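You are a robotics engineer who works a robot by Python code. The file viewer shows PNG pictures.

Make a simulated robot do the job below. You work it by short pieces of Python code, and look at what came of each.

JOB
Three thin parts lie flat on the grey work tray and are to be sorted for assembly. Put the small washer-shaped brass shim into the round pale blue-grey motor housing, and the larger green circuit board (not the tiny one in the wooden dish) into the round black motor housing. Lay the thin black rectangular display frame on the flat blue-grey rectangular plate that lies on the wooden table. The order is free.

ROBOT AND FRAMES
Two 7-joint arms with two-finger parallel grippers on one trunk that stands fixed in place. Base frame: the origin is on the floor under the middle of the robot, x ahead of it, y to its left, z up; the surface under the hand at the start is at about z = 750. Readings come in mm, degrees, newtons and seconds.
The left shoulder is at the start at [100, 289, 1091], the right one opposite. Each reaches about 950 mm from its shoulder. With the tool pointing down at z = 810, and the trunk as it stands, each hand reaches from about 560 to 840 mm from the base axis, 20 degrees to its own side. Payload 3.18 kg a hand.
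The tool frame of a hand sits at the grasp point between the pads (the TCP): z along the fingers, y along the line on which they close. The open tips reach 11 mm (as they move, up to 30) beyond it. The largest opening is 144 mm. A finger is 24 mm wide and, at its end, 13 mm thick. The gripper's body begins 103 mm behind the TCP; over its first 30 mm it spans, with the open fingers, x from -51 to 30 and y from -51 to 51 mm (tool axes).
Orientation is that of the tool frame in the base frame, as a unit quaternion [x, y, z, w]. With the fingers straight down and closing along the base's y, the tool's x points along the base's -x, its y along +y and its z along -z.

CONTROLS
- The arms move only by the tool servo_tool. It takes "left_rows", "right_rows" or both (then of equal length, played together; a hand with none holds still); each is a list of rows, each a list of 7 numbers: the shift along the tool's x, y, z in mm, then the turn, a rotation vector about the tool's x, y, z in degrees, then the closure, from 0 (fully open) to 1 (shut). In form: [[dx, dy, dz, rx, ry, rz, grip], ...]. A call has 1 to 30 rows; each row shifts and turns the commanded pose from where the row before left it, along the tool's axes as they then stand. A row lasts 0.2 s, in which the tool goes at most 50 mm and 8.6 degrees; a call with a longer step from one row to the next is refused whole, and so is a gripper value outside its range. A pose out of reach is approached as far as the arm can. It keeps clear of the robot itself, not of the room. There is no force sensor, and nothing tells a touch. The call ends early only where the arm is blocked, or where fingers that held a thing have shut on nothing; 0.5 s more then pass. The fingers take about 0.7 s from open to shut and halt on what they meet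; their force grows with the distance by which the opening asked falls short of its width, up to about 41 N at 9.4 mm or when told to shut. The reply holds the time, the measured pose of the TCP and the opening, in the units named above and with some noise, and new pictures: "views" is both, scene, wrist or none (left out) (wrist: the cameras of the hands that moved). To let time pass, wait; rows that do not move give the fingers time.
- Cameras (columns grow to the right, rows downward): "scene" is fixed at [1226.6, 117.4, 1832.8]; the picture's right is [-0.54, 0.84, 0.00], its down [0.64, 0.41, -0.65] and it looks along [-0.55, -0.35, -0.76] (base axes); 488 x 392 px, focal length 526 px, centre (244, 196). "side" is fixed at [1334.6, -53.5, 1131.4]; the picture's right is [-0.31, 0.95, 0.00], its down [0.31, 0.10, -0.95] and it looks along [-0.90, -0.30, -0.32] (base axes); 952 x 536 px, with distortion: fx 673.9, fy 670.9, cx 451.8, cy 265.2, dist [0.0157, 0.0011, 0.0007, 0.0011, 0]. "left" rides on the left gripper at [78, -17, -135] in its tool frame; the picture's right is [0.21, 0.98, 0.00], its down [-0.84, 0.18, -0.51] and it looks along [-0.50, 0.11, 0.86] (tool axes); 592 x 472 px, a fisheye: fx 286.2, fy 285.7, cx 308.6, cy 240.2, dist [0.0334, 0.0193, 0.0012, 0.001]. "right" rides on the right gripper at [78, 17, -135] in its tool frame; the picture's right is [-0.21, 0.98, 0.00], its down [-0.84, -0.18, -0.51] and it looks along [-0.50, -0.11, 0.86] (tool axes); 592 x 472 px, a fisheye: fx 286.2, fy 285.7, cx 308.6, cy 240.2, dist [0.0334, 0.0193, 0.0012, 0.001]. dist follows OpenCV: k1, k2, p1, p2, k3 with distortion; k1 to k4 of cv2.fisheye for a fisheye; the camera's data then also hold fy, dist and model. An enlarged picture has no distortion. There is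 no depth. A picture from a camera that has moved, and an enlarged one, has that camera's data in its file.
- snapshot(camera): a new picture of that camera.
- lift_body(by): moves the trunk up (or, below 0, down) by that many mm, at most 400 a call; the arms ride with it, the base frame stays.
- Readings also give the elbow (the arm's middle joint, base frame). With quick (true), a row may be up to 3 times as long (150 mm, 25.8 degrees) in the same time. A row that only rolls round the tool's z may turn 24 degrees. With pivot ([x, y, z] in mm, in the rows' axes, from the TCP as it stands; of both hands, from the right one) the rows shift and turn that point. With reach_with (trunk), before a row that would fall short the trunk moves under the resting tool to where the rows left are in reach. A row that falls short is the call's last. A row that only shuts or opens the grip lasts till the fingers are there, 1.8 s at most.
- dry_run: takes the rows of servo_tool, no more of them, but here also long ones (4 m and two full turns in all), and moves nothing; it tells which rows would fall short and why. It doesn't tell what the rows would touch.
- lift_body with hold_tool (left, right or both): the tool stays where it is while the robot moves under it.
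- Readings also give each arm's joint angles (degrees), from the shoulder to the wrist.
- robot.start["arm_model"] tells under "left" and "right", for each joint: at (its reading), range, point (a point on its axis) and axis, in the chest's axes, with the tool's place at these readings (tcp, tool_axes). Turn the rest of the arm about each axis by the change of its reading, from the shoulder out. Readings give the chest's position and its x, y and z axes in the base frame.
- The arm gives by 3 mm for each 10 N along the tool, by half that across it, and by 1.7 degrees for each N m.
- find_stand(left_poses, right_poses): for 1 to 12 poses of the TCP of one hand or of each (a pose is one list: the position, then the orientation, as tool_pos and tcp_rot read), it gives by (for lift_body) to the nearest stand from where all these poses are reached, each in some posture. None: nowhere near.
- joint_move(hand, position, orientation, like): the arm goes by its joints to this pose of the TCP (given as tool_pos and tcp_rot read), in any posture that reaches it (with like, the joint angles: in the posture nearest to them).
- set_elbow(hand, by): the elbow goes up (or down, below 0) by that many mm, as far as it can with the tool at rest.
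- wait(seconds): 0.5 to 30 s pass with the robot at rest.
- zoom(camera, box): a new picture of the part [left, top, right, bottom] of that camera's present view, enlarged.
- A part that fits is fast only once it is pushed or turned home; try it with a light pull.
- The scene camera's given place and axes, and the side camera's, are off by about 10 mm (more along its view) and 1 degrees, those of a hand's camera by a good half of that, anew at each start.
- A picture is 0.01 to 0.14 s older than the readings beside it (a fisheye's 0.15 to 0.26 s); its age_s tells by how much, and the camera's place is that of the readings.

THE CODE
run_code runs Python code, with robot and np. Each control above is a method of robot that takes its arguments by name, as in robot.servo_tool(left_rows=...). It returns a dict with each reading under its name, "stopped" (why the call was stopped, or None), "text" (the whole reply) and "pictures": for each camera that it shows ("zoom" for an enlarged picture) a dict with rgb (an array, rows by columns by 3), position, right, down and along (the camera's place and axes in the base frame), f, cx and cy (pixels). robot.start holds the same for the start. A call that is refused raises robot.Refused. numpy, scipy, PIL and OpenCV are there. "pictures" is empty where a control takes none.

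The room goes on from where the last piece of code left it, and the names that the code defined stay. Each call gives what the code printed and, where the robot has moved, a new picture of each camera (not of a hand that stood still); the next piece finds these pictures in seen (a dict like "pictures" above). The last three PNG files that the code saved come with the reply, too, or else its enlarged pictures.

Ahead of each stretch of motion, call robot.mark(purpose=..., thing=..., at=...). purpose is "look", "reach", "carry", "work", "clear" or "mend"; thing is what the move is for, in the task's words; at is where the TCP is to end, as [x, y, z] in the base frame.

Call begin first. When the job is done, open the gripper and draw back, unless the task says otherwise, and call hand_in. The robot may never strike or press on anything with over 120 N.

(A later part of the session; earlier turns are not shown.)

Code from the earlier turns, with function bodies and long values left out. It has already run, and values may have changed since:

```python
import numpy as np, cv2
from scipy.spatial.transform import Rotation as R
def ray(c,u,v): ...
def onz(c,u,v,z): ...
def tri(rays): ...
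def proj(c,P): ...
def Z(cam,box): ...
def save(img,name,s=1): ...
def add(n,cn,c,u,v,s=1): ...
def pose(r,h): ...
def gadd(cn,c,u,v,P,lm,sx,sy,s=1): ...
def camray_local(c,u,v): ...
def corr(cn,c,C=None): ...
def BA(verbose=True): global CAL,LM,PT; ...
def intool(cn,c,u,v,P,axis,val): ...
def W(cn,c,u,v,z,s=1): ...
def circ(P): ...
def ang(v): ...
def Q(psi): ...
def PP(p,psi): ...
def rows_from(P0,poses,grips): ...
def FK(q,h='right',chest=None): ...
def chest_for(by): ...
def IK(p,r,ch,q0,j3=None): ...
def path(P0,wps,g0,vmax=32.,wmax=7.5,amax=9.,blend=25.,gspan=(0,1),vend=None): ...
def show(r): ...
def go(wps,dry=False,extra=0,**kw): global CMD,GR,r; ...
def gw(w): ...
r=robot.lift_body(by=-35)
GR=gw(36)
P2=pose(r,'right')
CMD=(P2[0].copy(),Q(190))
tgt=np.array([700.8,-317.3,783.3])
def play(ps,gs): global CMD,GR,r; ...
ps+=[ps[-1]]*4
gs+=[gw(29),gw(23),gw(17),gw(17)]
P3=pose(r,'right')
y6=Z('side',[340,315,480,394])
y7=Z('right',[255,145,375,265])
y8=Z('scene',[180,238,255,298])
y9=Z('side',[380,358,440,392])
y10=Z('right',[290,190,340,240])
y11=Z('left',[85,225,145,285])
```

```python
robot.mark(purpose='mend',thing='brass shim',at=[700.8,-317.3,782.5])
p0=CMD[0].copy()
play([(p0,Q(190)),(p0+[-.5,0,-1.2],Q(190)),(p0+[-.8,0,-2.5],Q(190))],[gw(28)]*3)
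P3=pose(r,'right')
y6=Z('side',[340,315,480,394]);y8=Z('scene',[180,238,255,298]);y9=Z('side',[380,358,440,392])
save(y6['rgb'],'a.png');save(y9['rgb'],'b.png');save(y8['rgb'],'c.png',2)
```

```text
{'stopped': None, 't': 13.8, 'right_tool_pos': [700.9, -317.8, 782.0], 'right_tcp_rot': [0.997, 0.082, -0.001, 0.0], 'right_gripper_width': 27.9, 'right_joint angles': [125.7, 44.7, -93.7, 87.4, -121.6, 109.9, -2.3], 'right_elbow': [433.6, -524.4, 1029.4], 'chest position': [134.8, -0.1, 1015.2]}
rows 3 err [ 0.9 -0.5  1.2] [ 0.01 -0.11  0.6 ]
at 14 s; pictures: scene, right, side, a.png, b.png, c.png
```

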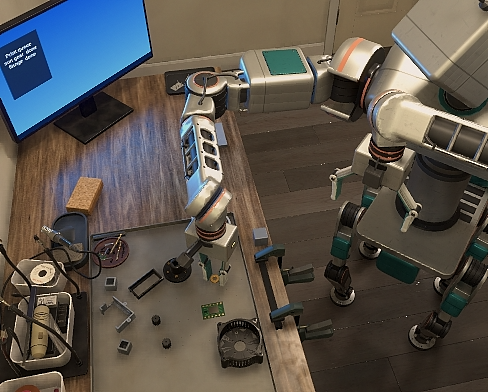

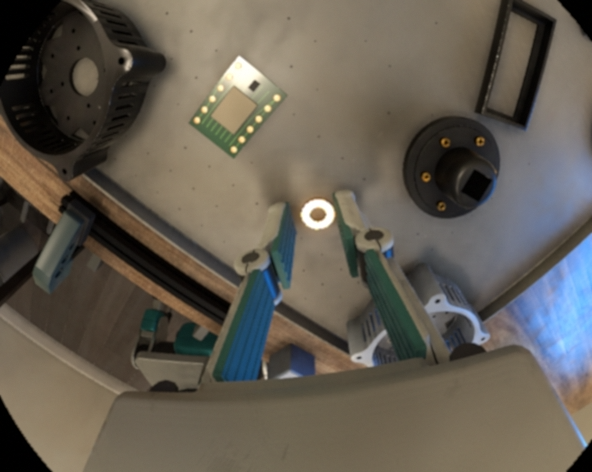

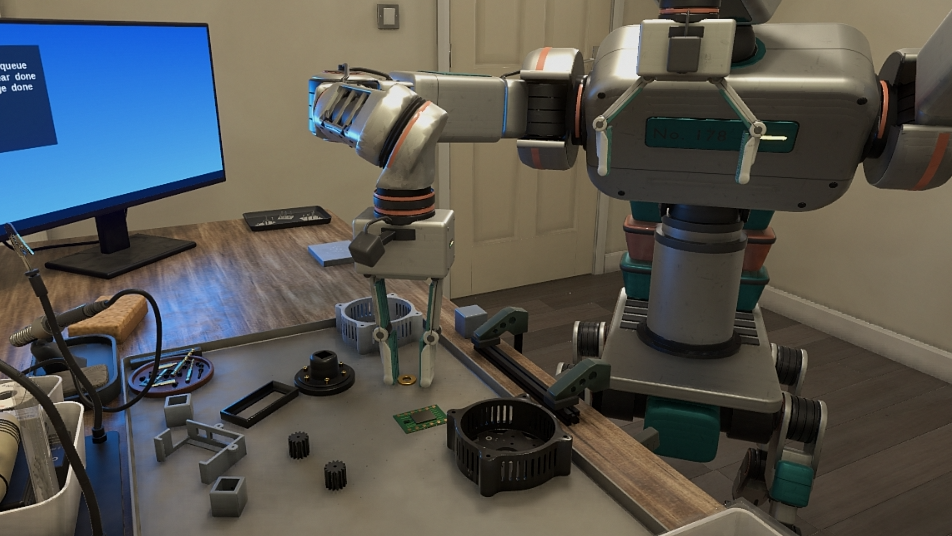

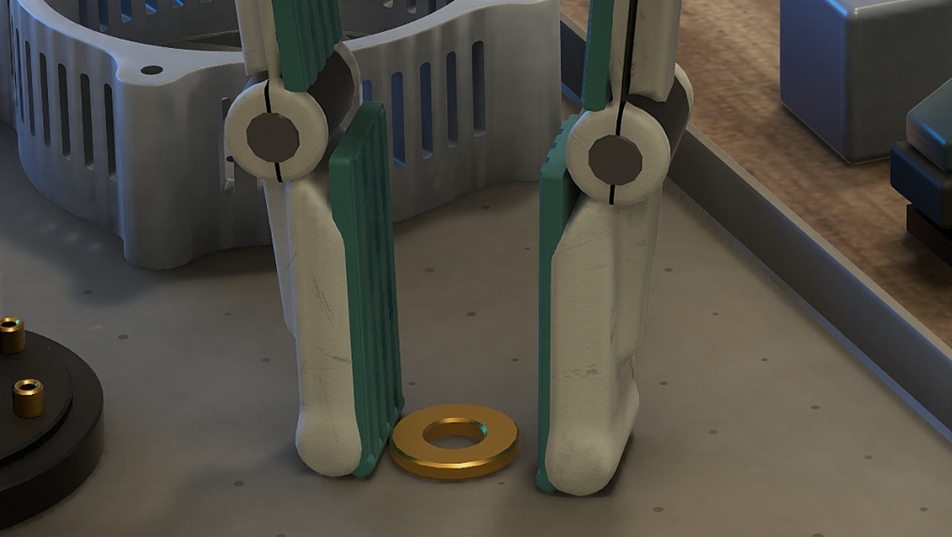

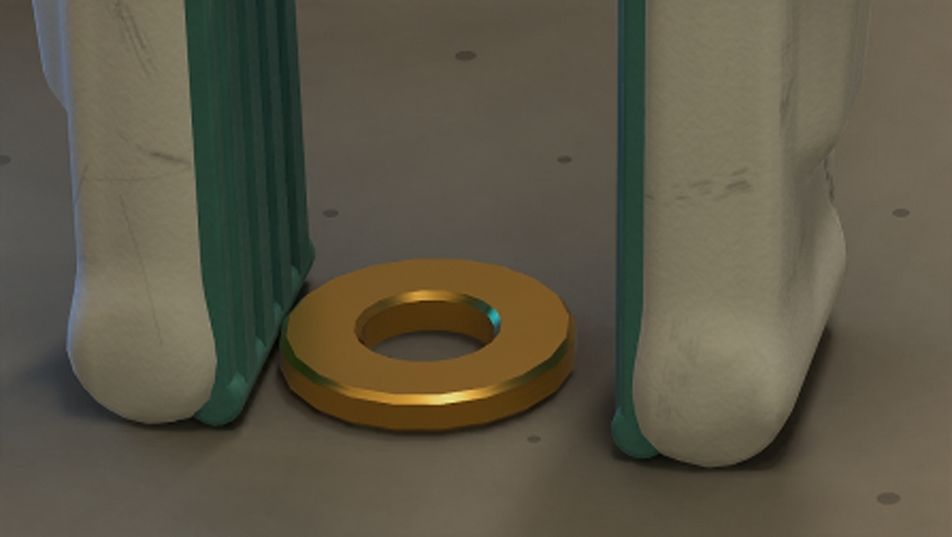

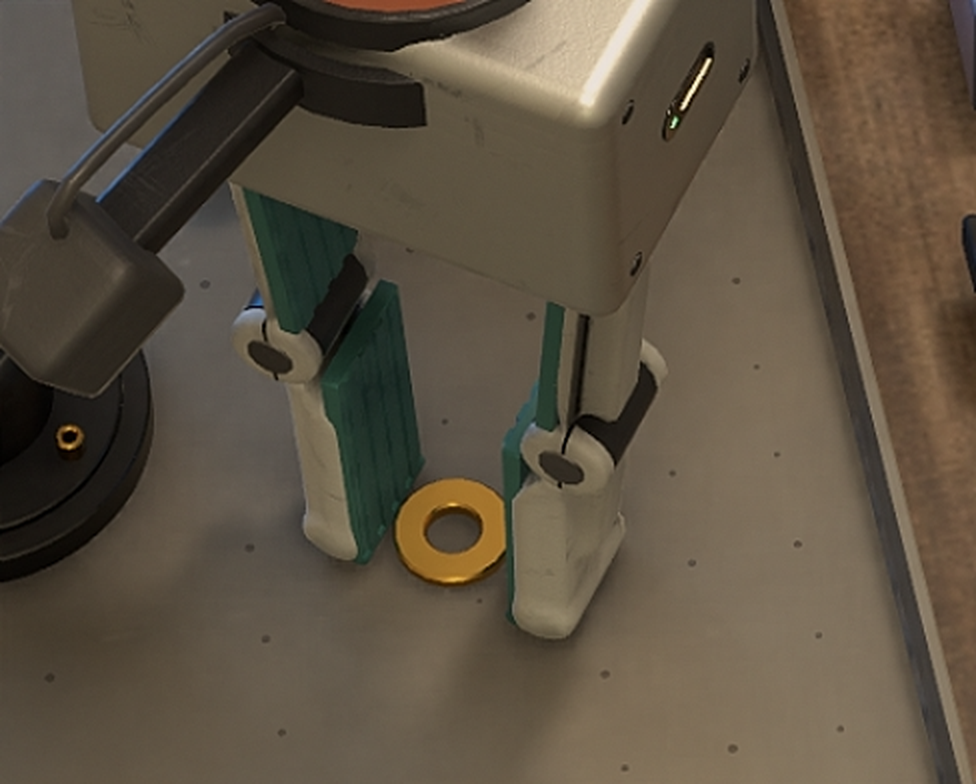

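```python
zc_=[]
for a,b in [((273,137),(270,358)),((615,160),(561,467))]:
    p,e=tri([ray(corr('side',y6),*a),ray(corr('scene',y8),b[0]/2,b[1]/2)]);print(p.round(1),np.round(e,2),P3[1].inv().apply(p-P3[0]).round(1));zc_.append(p[2])
robot.mark(purpose='reach',thing='brass shim',at=[700.8,-317.5,782])
play([CMD]*3,[gw(22),gw(16),gw(16)])
P3=pose(r,'right')
y6=Z('side',[340,315,480,394]);y8=Z('scene',[180,238,255,298]);y9=Z('side',[380,358,440,392])
save(y6['rgb'],'a.png');save(y9['rgb'],'b.png');save(y8['rgb'],'c.png',2)
```

```text
[ 719.3 -343.3  816.4] [0.09 0.09] [ 13.9  28.2 -34.4]
[ 709.6 -288.   816.1] [0.01 0.01] [ 13.3 -28.  -34.1]
{'stopped': None, 't': 15.0, 'right_tool_pos': [700.9, -317.7, 782.3], 'right_tcp_rot': [0.996, 0.086, 0.001, 0.0], 'right_gripper_width': 19.7, 'right_joint angles': [125.7, 44.7, -93.7, 87.5, -121.6, 109.7, -2.5], 'right_elbow': [433.6, -524.4, 1029.4], 'chest position': [134.7, -0.0, 1015.2]}
rows 3 err [ 0.9 -0.4  1.5] [-0.01  0.11  0.13]
at 15 s; pictures: scene, right, side, a.png, b.png, c.png
```

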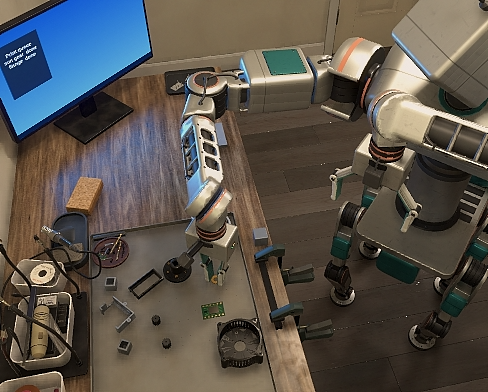

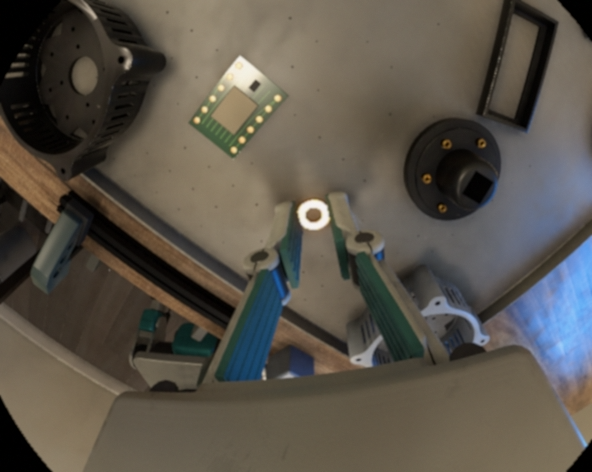

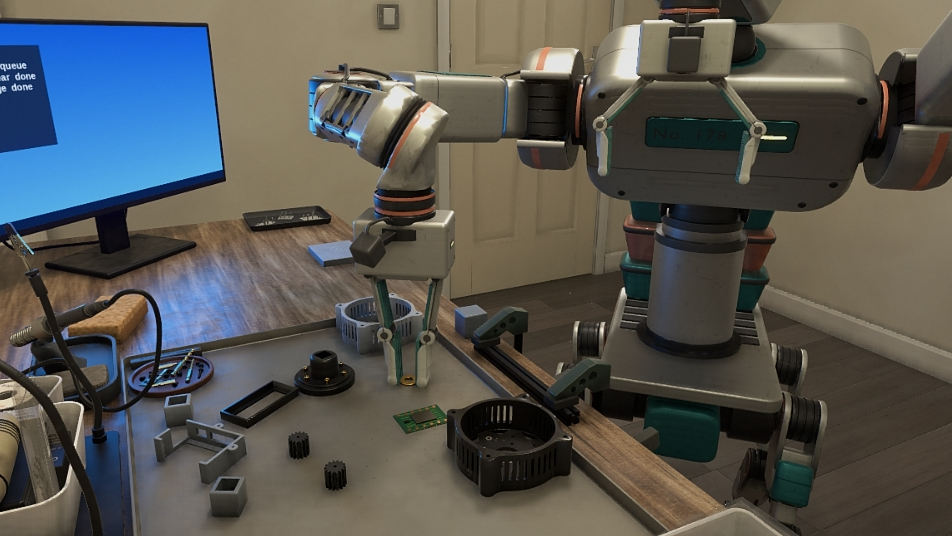

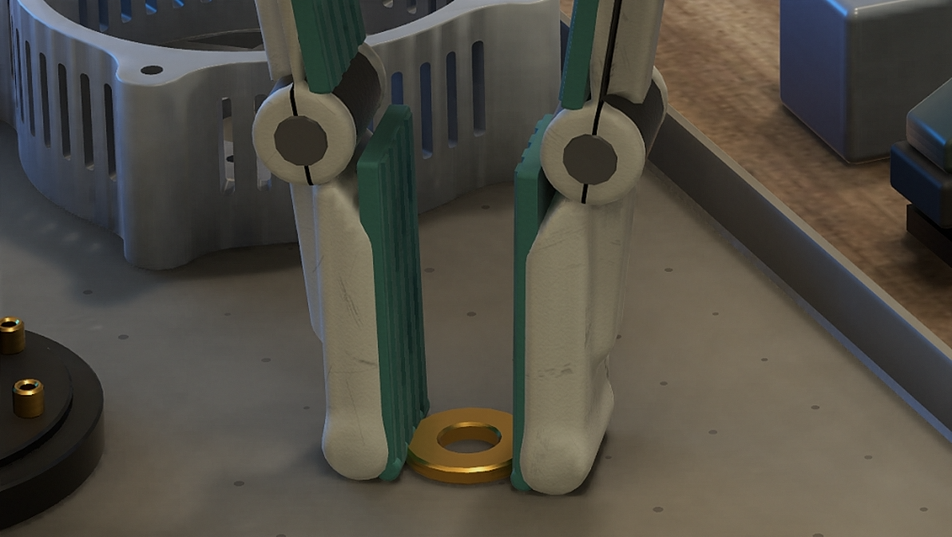

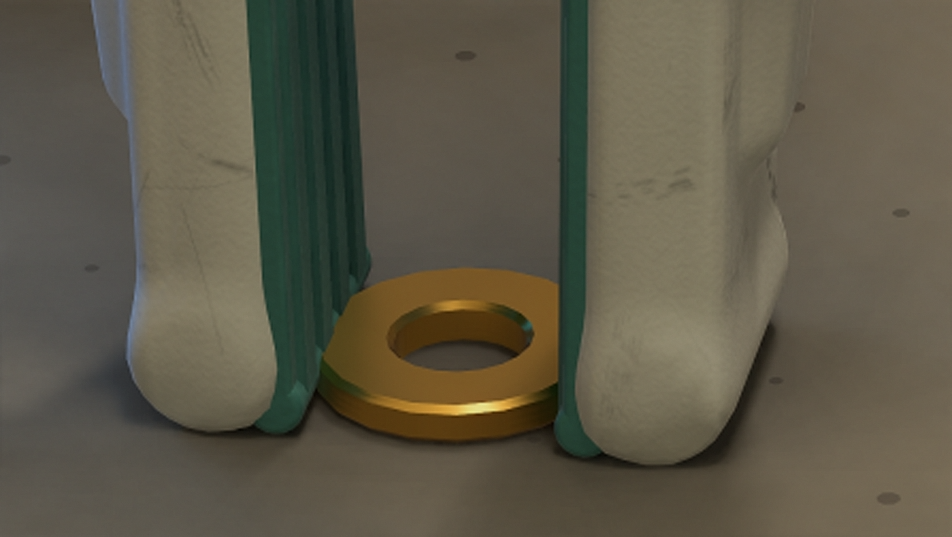

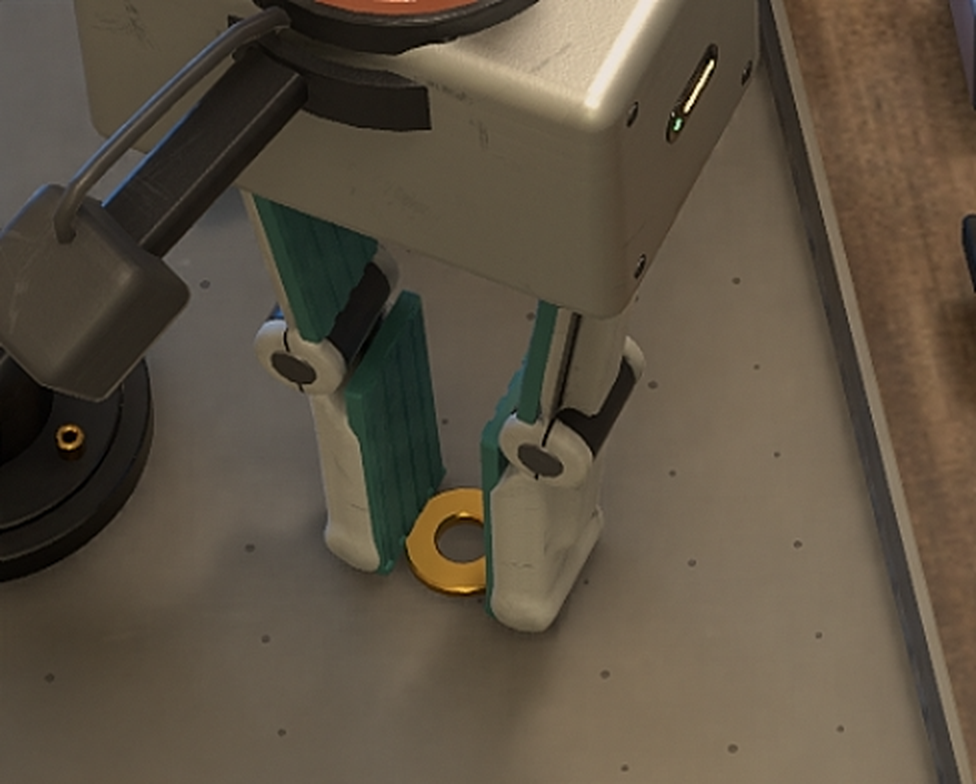

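```python
GC=np.mean([PT['g%d'%i] for i in (1,2,3,4)],0);KC=np.mean([PT['k%d'%i] for i in (1,2,3,4)],0)
FC=np.mean([PT['fr'+k] for k in 'ABCD'],0);BC=np.mean([PT['pcb'+k] for k in 'ABCD'],0);PC=np.mean([PT['p%d'%i] for i in (1,2,3,4)],0)
print(GC,KC,FC,BC,PC)
CMD=(CMD[0]+[0.9,0,0.7],CMD[1])
psi=180
t=GC+Q(psi).apply([-16,0,0]);t[2]=787.2
robot.mark(purpose='carry',thing='brass shim',at=[float(x) for x in t.round(1)])
go([([CMD[0][0],CMD[0][1],853],Q(190),GR),([t[0],t[1],853],Q(psi),GR),(t,Q(psi),GR)],vmax=28,amax=6,vend=4,blend=28)
P4=pose(r,'right')
y6=Z('side',[300,260,460,350]);y8=Z('scene',[170,190,250,254]);y7=Z('right',[235,130,395,290])
save(y6['rgb'],'a.png');save(y7['rgb'],'b.png',1.5);save(y8['rgb'],'c.png',2)
```

```text
[ 597.34504411 -402.40651617  791.11452438] [ 808.70827526 -176.70761418  791.05923199] [ 802.0322159  -445.85565417  763.44246774] [ 770.84405239 -275.62406513  755.32108096] [ 306.81707324 -616.84929432  762.2420588 ]
{'stopped': None, 't': 18.5, 'right_tool_pos': [580.4, -402.2, 787.5], 'right_tcp_rot': [1.0, -0.004, 0.0, -0.001], 'right_gripper_width': 19.3, 'right_joint angles': [127.3, 67.9, -93.3, 112.0, -122.9, 112.3, 7.8], 'right_elbow': [317.9, -612.4, 1022.3], 'chest position': [135.1, -0.1, 1015.1]}
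rows 16 err [-0.9  0.2  0.3] [ 0.11 -0.    0.46]
at 19 s; pictures: scene, right, side, a.png, b.png, c.png
```

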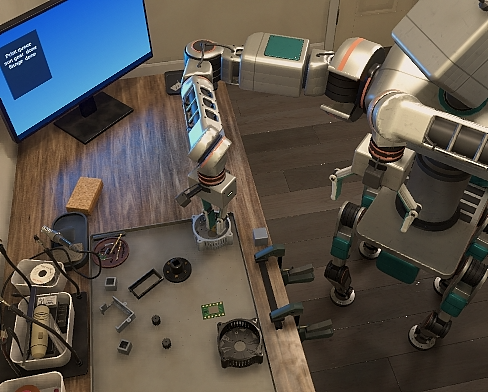

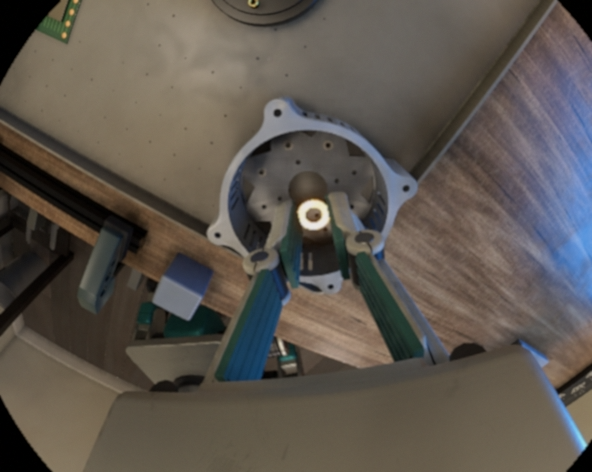

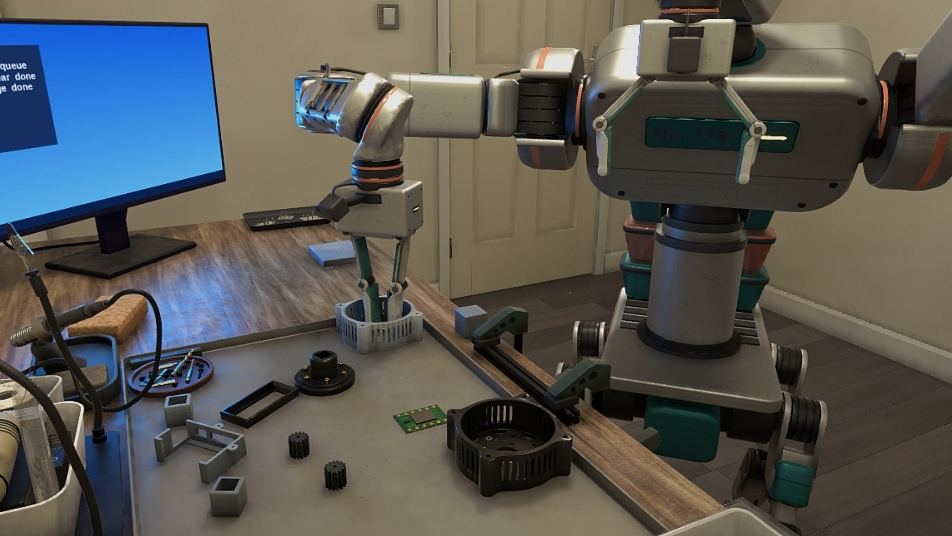

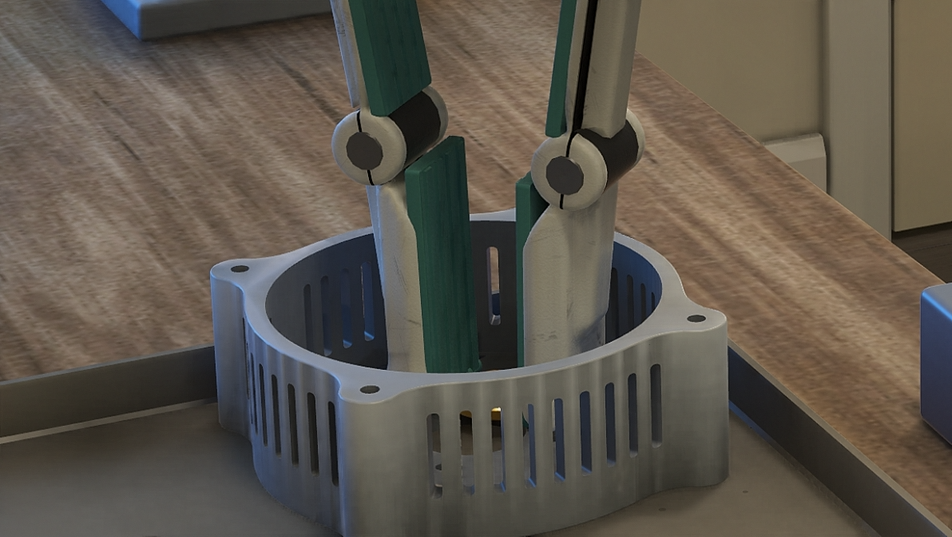

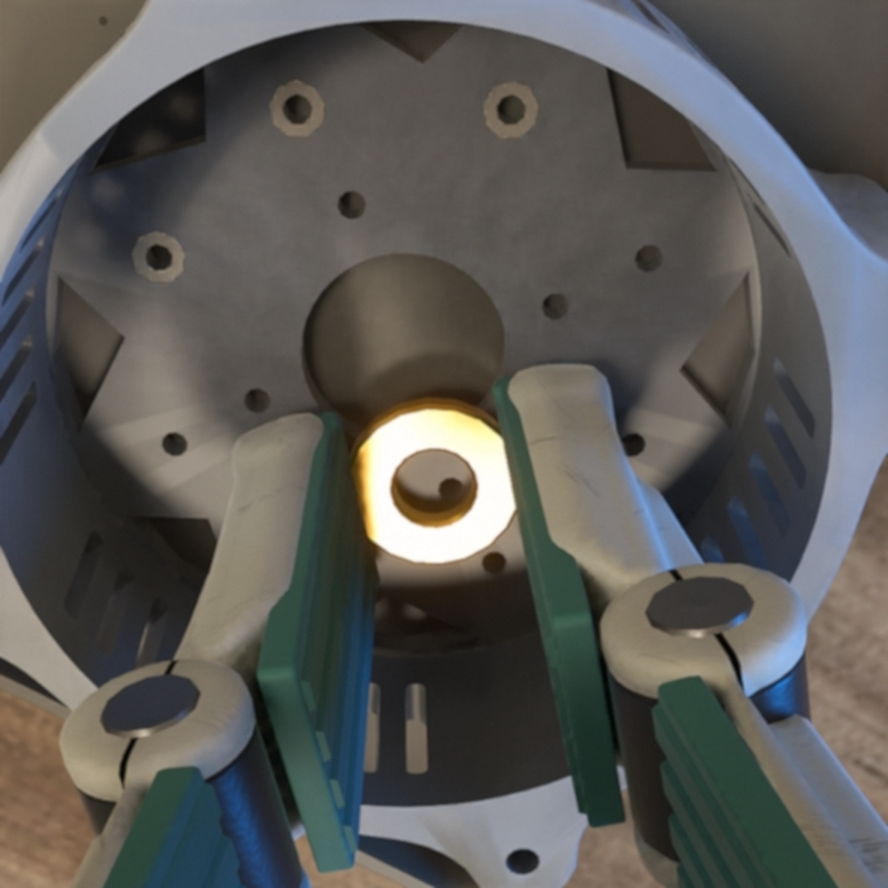

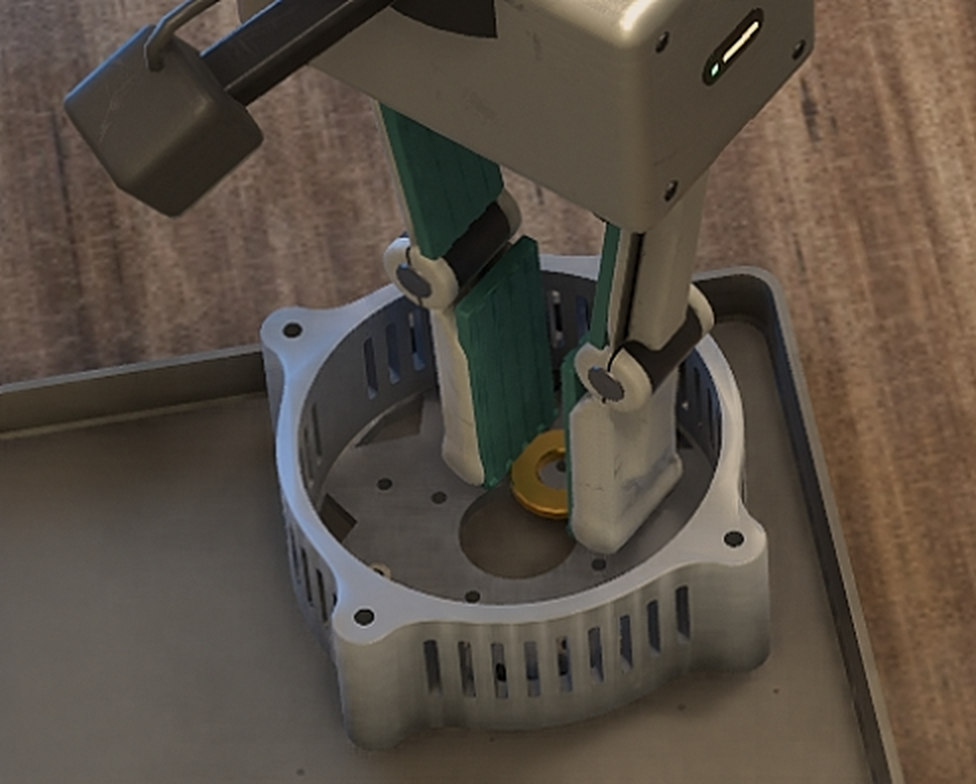

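```python
p0=CMD[0].copy()
robot.mark(purpose='clear',thing='brass shim',at=[float(p0[0]),float(p0[1]),835.])
play([(p0+[0,0,-.5],CMD[1])]*2,[gw(23),gw(27)])
t=np.array([BC[0],BC[1],795.])
robot.mark(purpose='reach',thing='larger green circuit board',at=[770.8,-275.6,782.5])
go([([p0[0]+2,p0[1],858],Q(180),GR),([t[0],t[1],858],Q(138),gw(46)),(t,Q(135),gw(46))],vmax=32,amax=7,vend=5,blend=30)
P5=pose(r,'right')
y6=Z('side',[330,335,500,445]);y8=Z('scene',[165,260,255,332]);y7=Z('right',[245,135,385,275]);y9=Z('scene',[175,197,255,261])
save(y6['rgb'],'a.png');save(y7['rgb'],'b.png',1.5);save(np.hstack([y8['rgb'],y9['rgb']]),'c.png',2)
```

```text
{'stopped': None, 't': 19.5, 'right_tool_pos': [580.2, -402.1, 787.7], 'right_tcp_rot': [1.0, -0.004, 0.001, 0.0], 'right_gripper_width': 26.5, 'right_joint angles': [127.3, 67.9, -93.3, 112.1, -123.0, 112.3, 7.9], 'right_elbow': [317.9, -612.4, 1022.3], 'chest position': [134.9, -0.0, 1015.1]}
rows 2 err [-1.1  0.3  1. ] [0.   0.11 0.46]
{'stopped': None, 't': 23.5, 'right_tool_pos': [770.8, -277.6, 794.0], 'right_tcp_rot': [0.922, -0.386, 0.0, -0.001], 'right_gripper_width': 45.9, 'right_joint angles': [123.3, 30.8, -88.4, 66.7, -127.0, 115.0, 43.2], 'right_elbow': [480.0, -447.9, 1022.1], 'chest position': [135.2, -0.0, 1014.8]}
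rows 18 err [-0. -2. -1.] [ 0.11 -0.04  0.43]
at 23 s; pictures: scene, right, side, a.png, b.png, c.png
```

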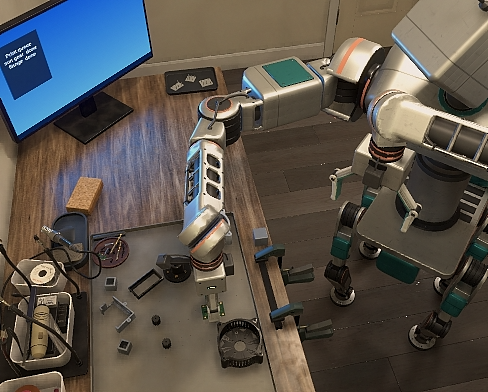

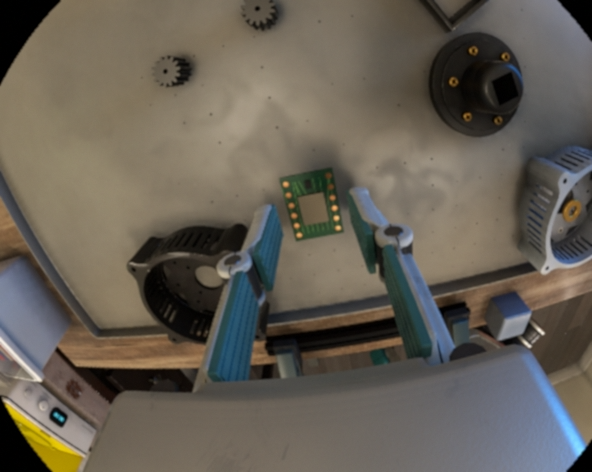

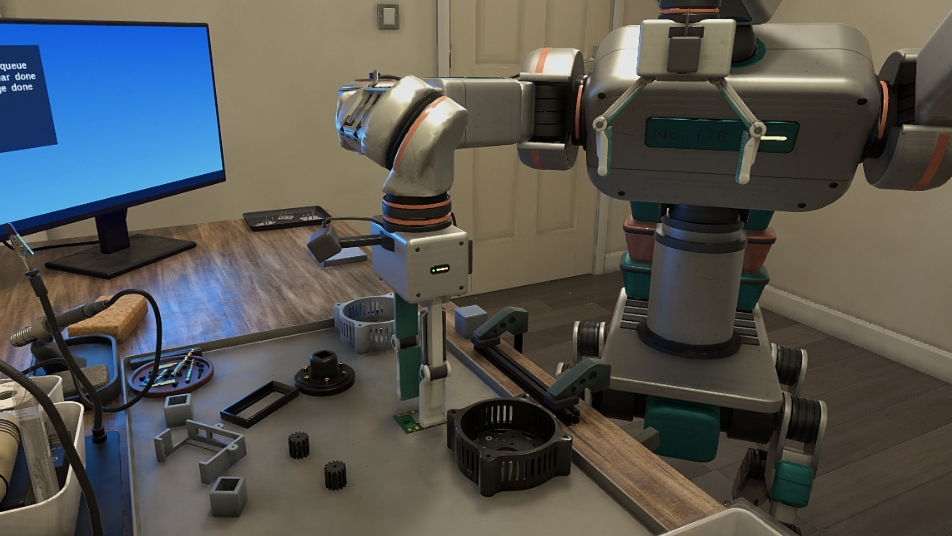

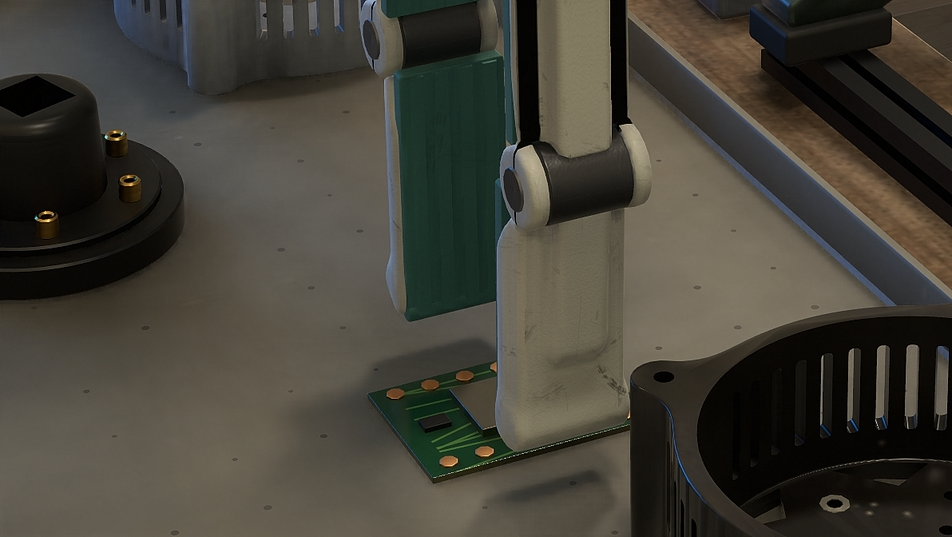

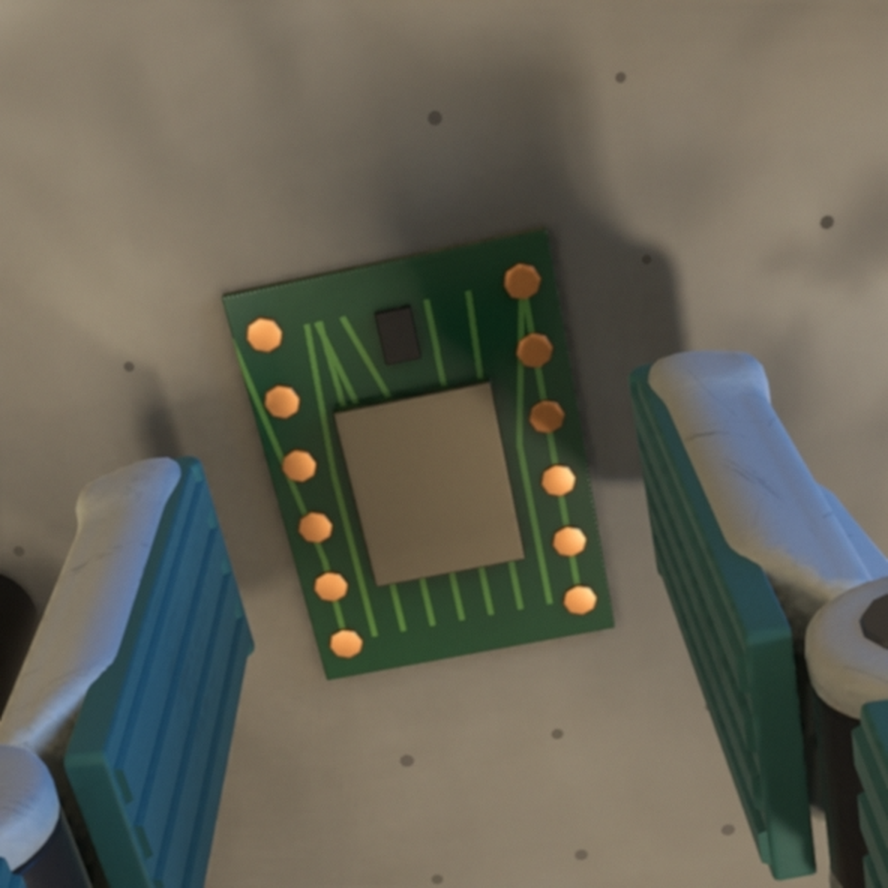

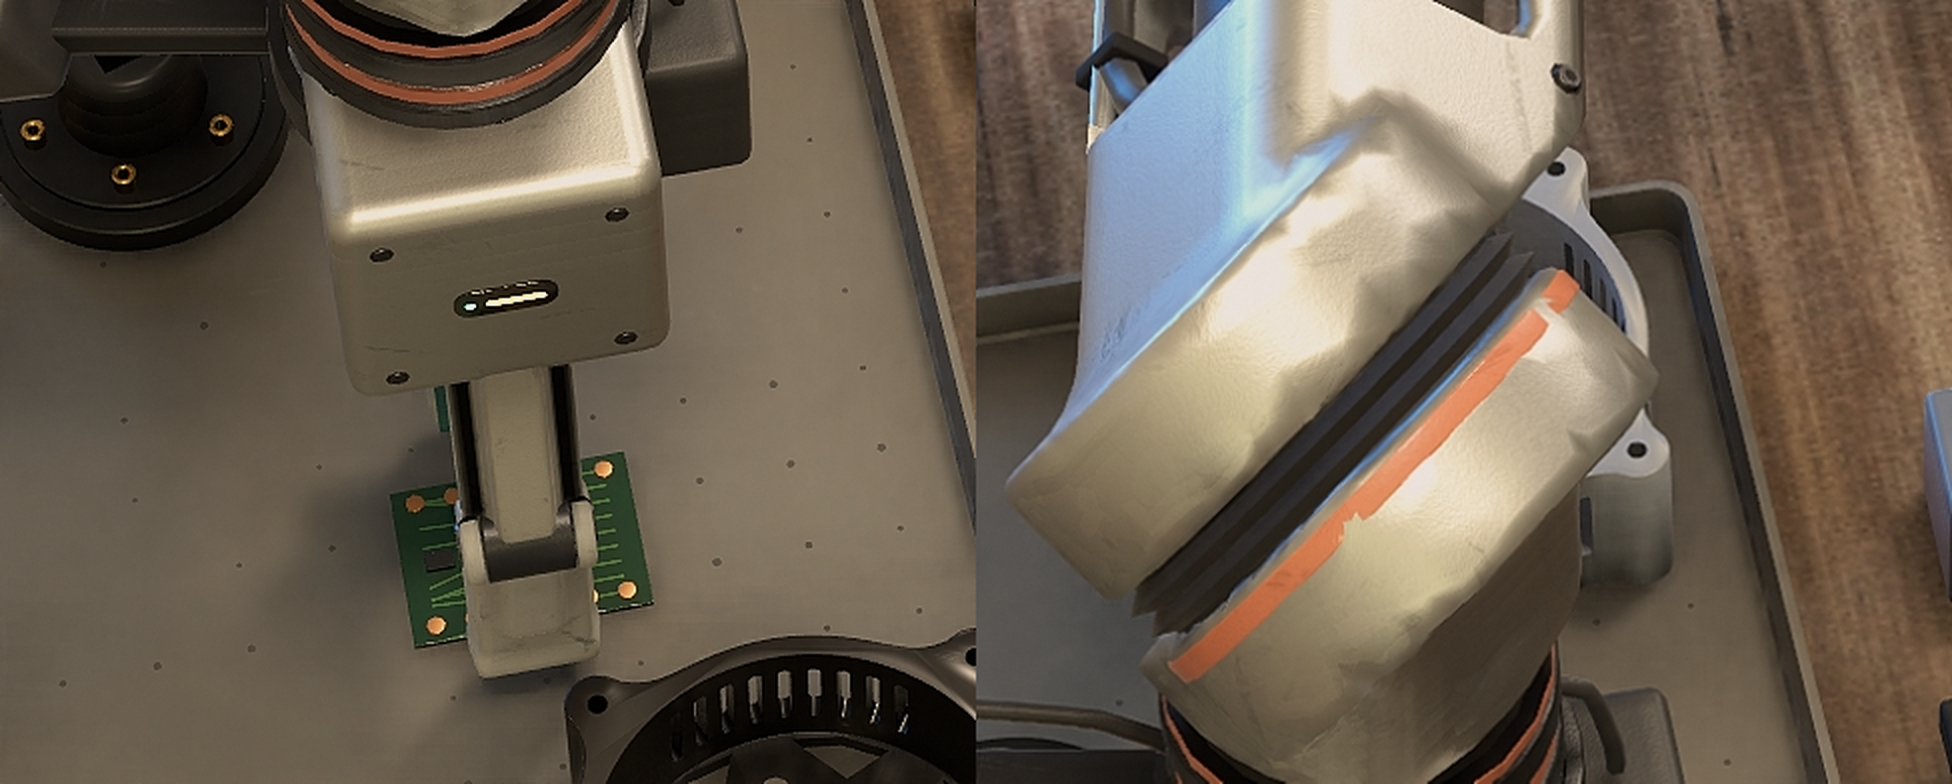

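```python
cs=np.array([intool('right',y7,u/1.5,v/1.5,P5,2,794-755.3) for u,v in [(547,230),(614,627),(328,679),(222,296)]]);print(cs,cs.mean(0))
for uv in [(371,40),(513,190)]: print('cap',intool('side',y6,*uv,P5,0,13.3),intool('side',y6,*uv,P5,1,37.4 if uv[0]<400 else -37.4))
y10=Z('right',[205,195,425,305]);save(y10['rgb'],'a.png',1.5)
y12=Z('left',[100,235,180,315]);save(y12['rgb'],'b.png',1.5)
for n,a in [('pad1',(522,281)),('pad6',(580,600)),('pad7',(264,335)),('pad11',(331,586))]:
    print(n,(W('right',y7,*a,PT[n][2],1.5)-PT[n]).round(1))
```

```text
[[ 24.   14.9  38.7]
 [-25.1  15.   38.7]
 [-25.  -20.2  38.7]
 [ 24.2 -20.4  38.7]] [-0.475 -2.675 38.7  ]
cap [ 13.3  34.8 -33.9] [ 12.3  37.4 -32.6]
cap [ 13.3 -40.1 -34.3] [ 12.2 -37.4 -32.8]
pad1 [1.4 0.5 0. ]
pad6 [1.9 0.5 0. ]
pad7 [1.4 0.2 0. ]
pad11 [ 1.8 -0.   0. ]
at 23 s; pictures: a.png, b.png
```

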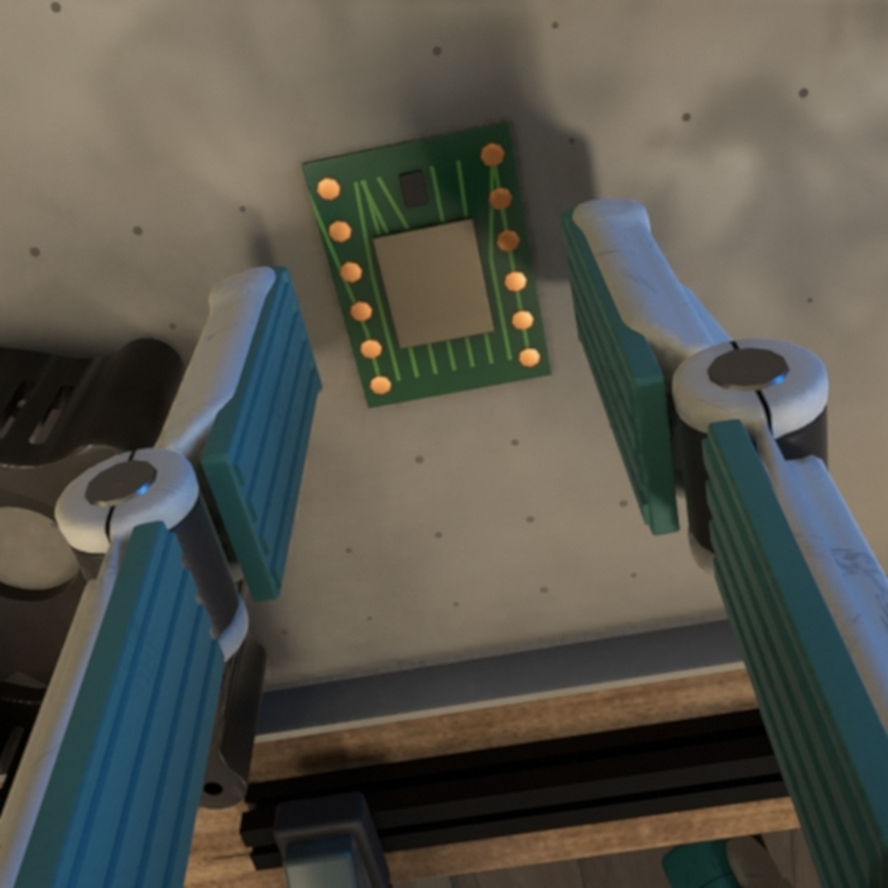

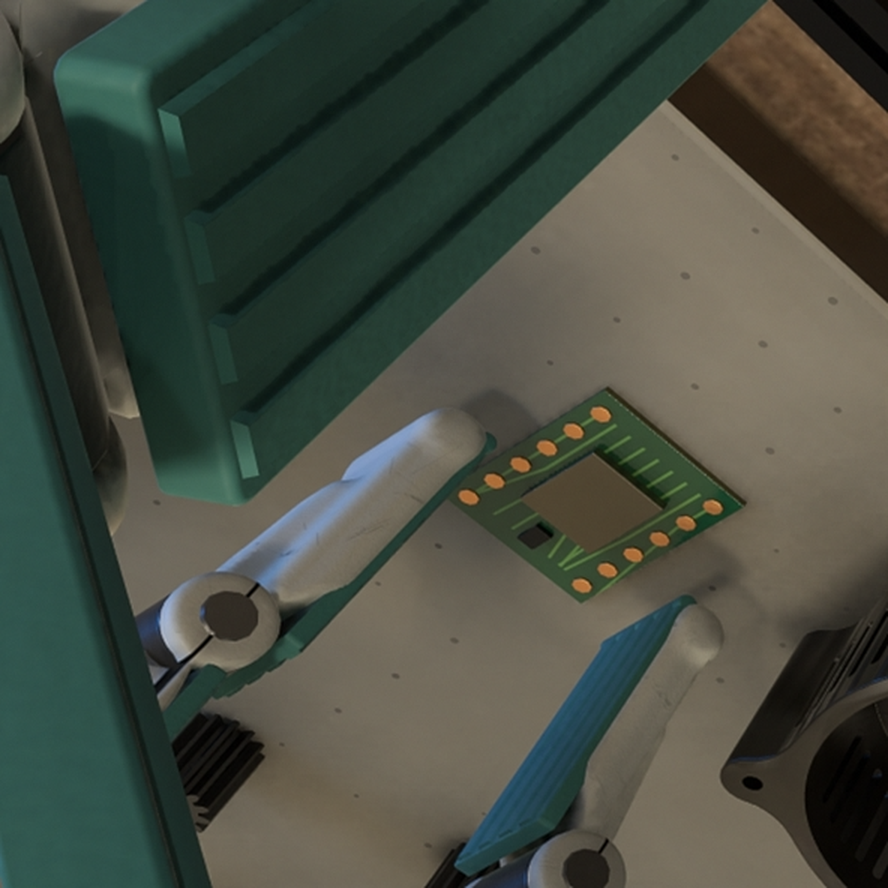

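```python
print([intool('right',y10,u/1.5,v/1.5,P5,2,-33) for u,v in [(748,369),(121,483)]],[intool('right',y7,u/1.5,v/1.5,P5,2,27.8) for u,v in [(643,380),(189,469)]])
t=CMD[0]+P5[1].apply([-0.5,-2.0,12.6])
go([(t,Q(135),GR)],vmax=6,amax=4,vend=3)
P6=pose(r,'right')
y6=Z('side',[330,335,500,445]);y9=Z('side',[385,398,455,438]);y12=Z('left',[120,255,180,315])
save(y6['rgb'],'a.png');save(y9['rgb'],'b.png');save(y12['rgb'],'c.png',1.5)
```

```text
[array([ 12.6,  34.5, -33. ]), array([ 12.6, -39.8, -33. ])] [array([ 9.8, 21.8, 27.8]), array([  9.9, -26.9,  27.8])]
{'stopped': None, 't': 24.6, 'right_tool_pos': [772.1, -275.2, 782.3], 'right_tcp_rot': [0.922, -0.386, 0.0, -0.001], 'right_gripper_width': 45.9, 'right_joint angles': [122.1, 30.5, -88.3, 66.5, -127.2, 113.8, 43.9], 'right_elbow': [478.9, -446.1, 1016.7], 'chest position': [134.9, -0.1, 1015.0]}
rows 4 err [ 0.2 -1.4 -0.1] [ 0.11 -0.04  0.43]
at 25 s; pictures: scene, right, side, a.png, b.png, c.png
```

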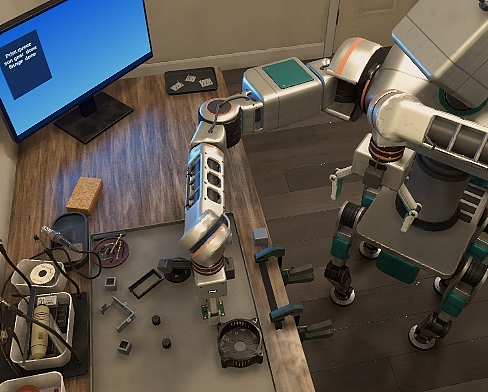

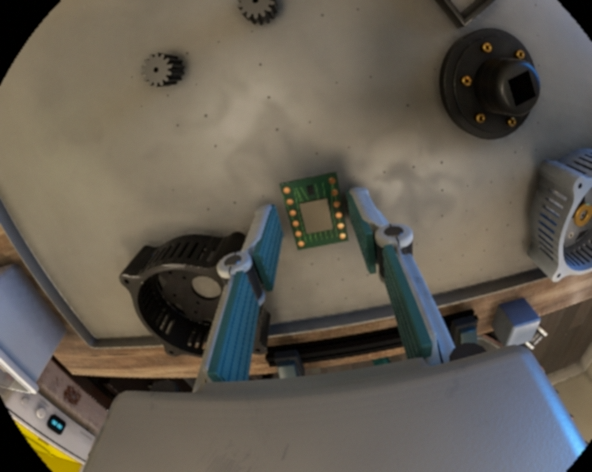

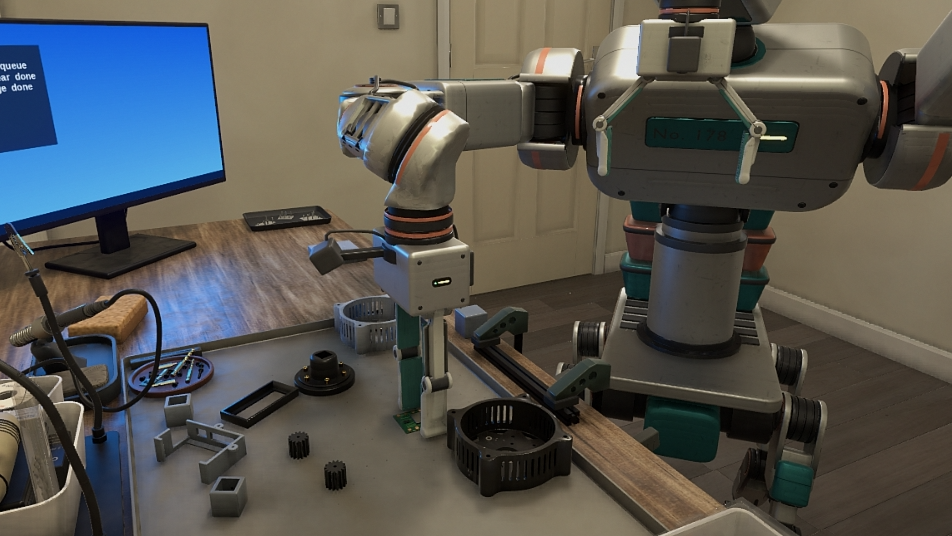

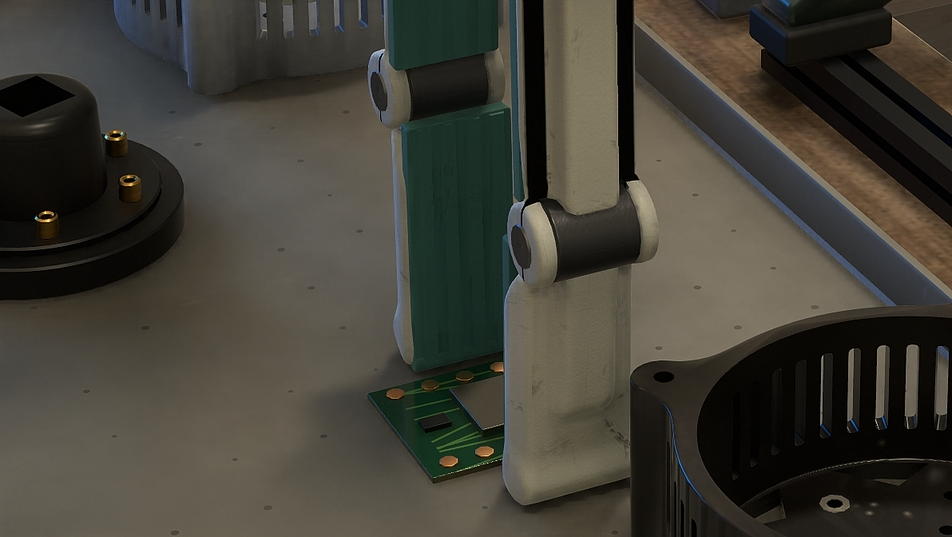

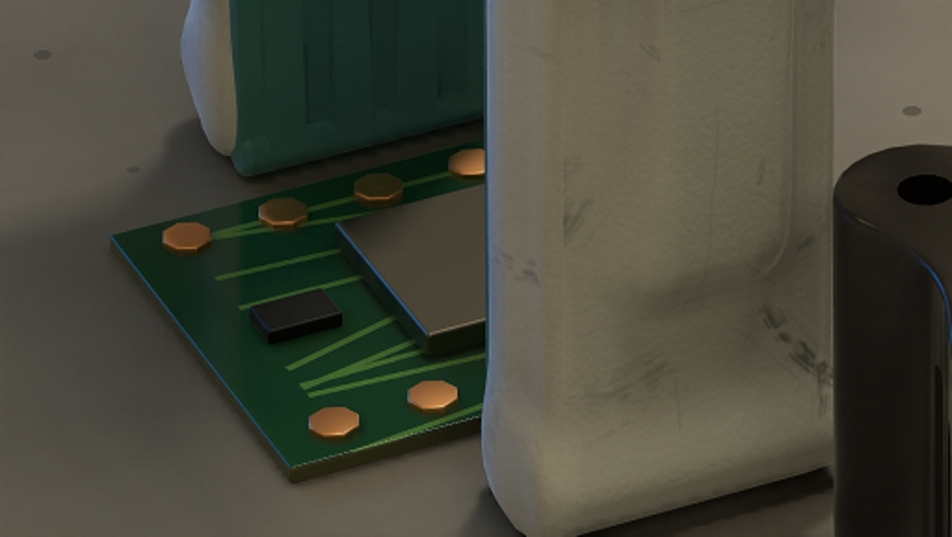

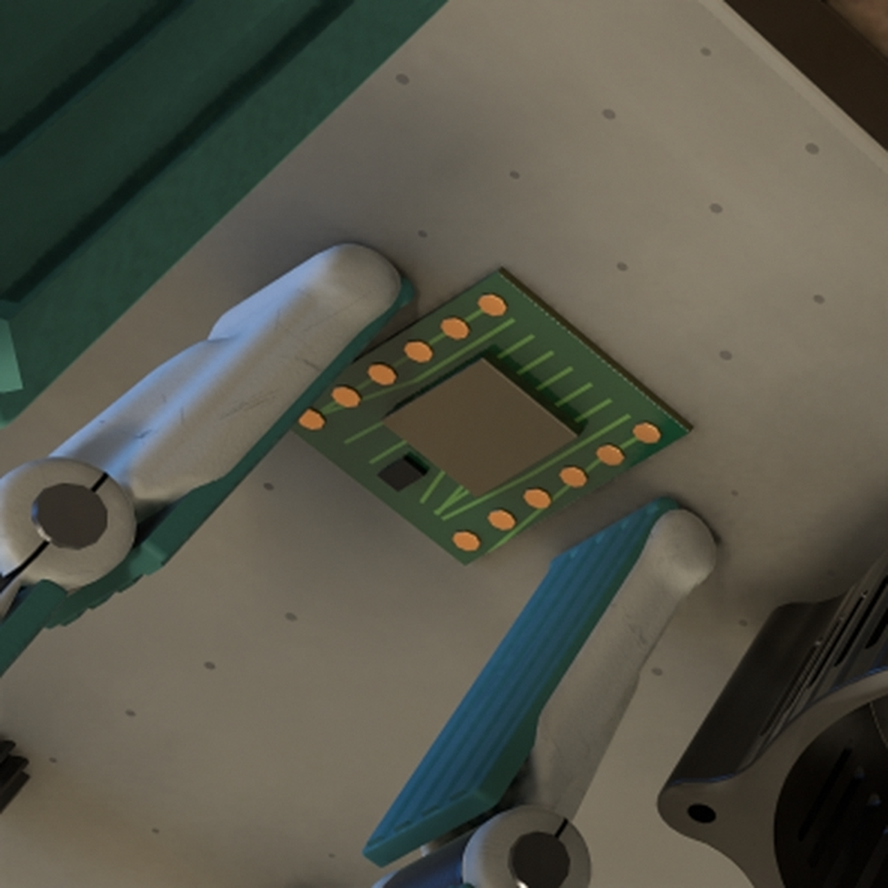

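```python
for uv in [(377,92),(519,247)]: print('cap',intool('side',y6,*uv,P6,0,13.3),intool('side',y6,*uv,P6,1,37.4 if uv[0]<400 else -37.4))
p0=CMD[0].copy()
play([(p0+[0,0,-1.0],CMD[1])]*5,[gw(42),gw(38),gw(34),gw(29.5),gw(29.5)])
P6=pose(r,'right')
y7=Z('right',[265,160,365,260]);y9=Z('side',[385,398,455,438]);y12=Z('left',[120,255,180,315])
save(y7['rgb'],'a.png',1.5);save(y9['rgb'],'b.png');save(y12['rgb'],'c.png',1.5)
```

```text
cap [ 13.3  37.  -33.5] [ 13.1  37.4 -33.3]
cap [ 13.3 -38.  -33.8] [ 13.  -37.4 -33.4]
{'stopped': None, 't': 30.8, 'right_tool_pos': [772.2, -276.0, 784.5], 'right_tcp_rot': [0.922, -0.386, 0.001, -0.001], 'right_gripper_width': 29.7, 'right_joint angles': [122.1, 30.6, -88.2, 66.7, -127.2, 113.8, 44.0], 'right_elbow': [478.9, -446.1, 1016.7], 'chest position': [134.7, -0.0, 1015.0]}
rows 5 err [ 0.3 -2.2  3.1] [0.15 0.06 0.43]
at 31 s; pictures: scene, right, side, a.png, b.png, c.png
```

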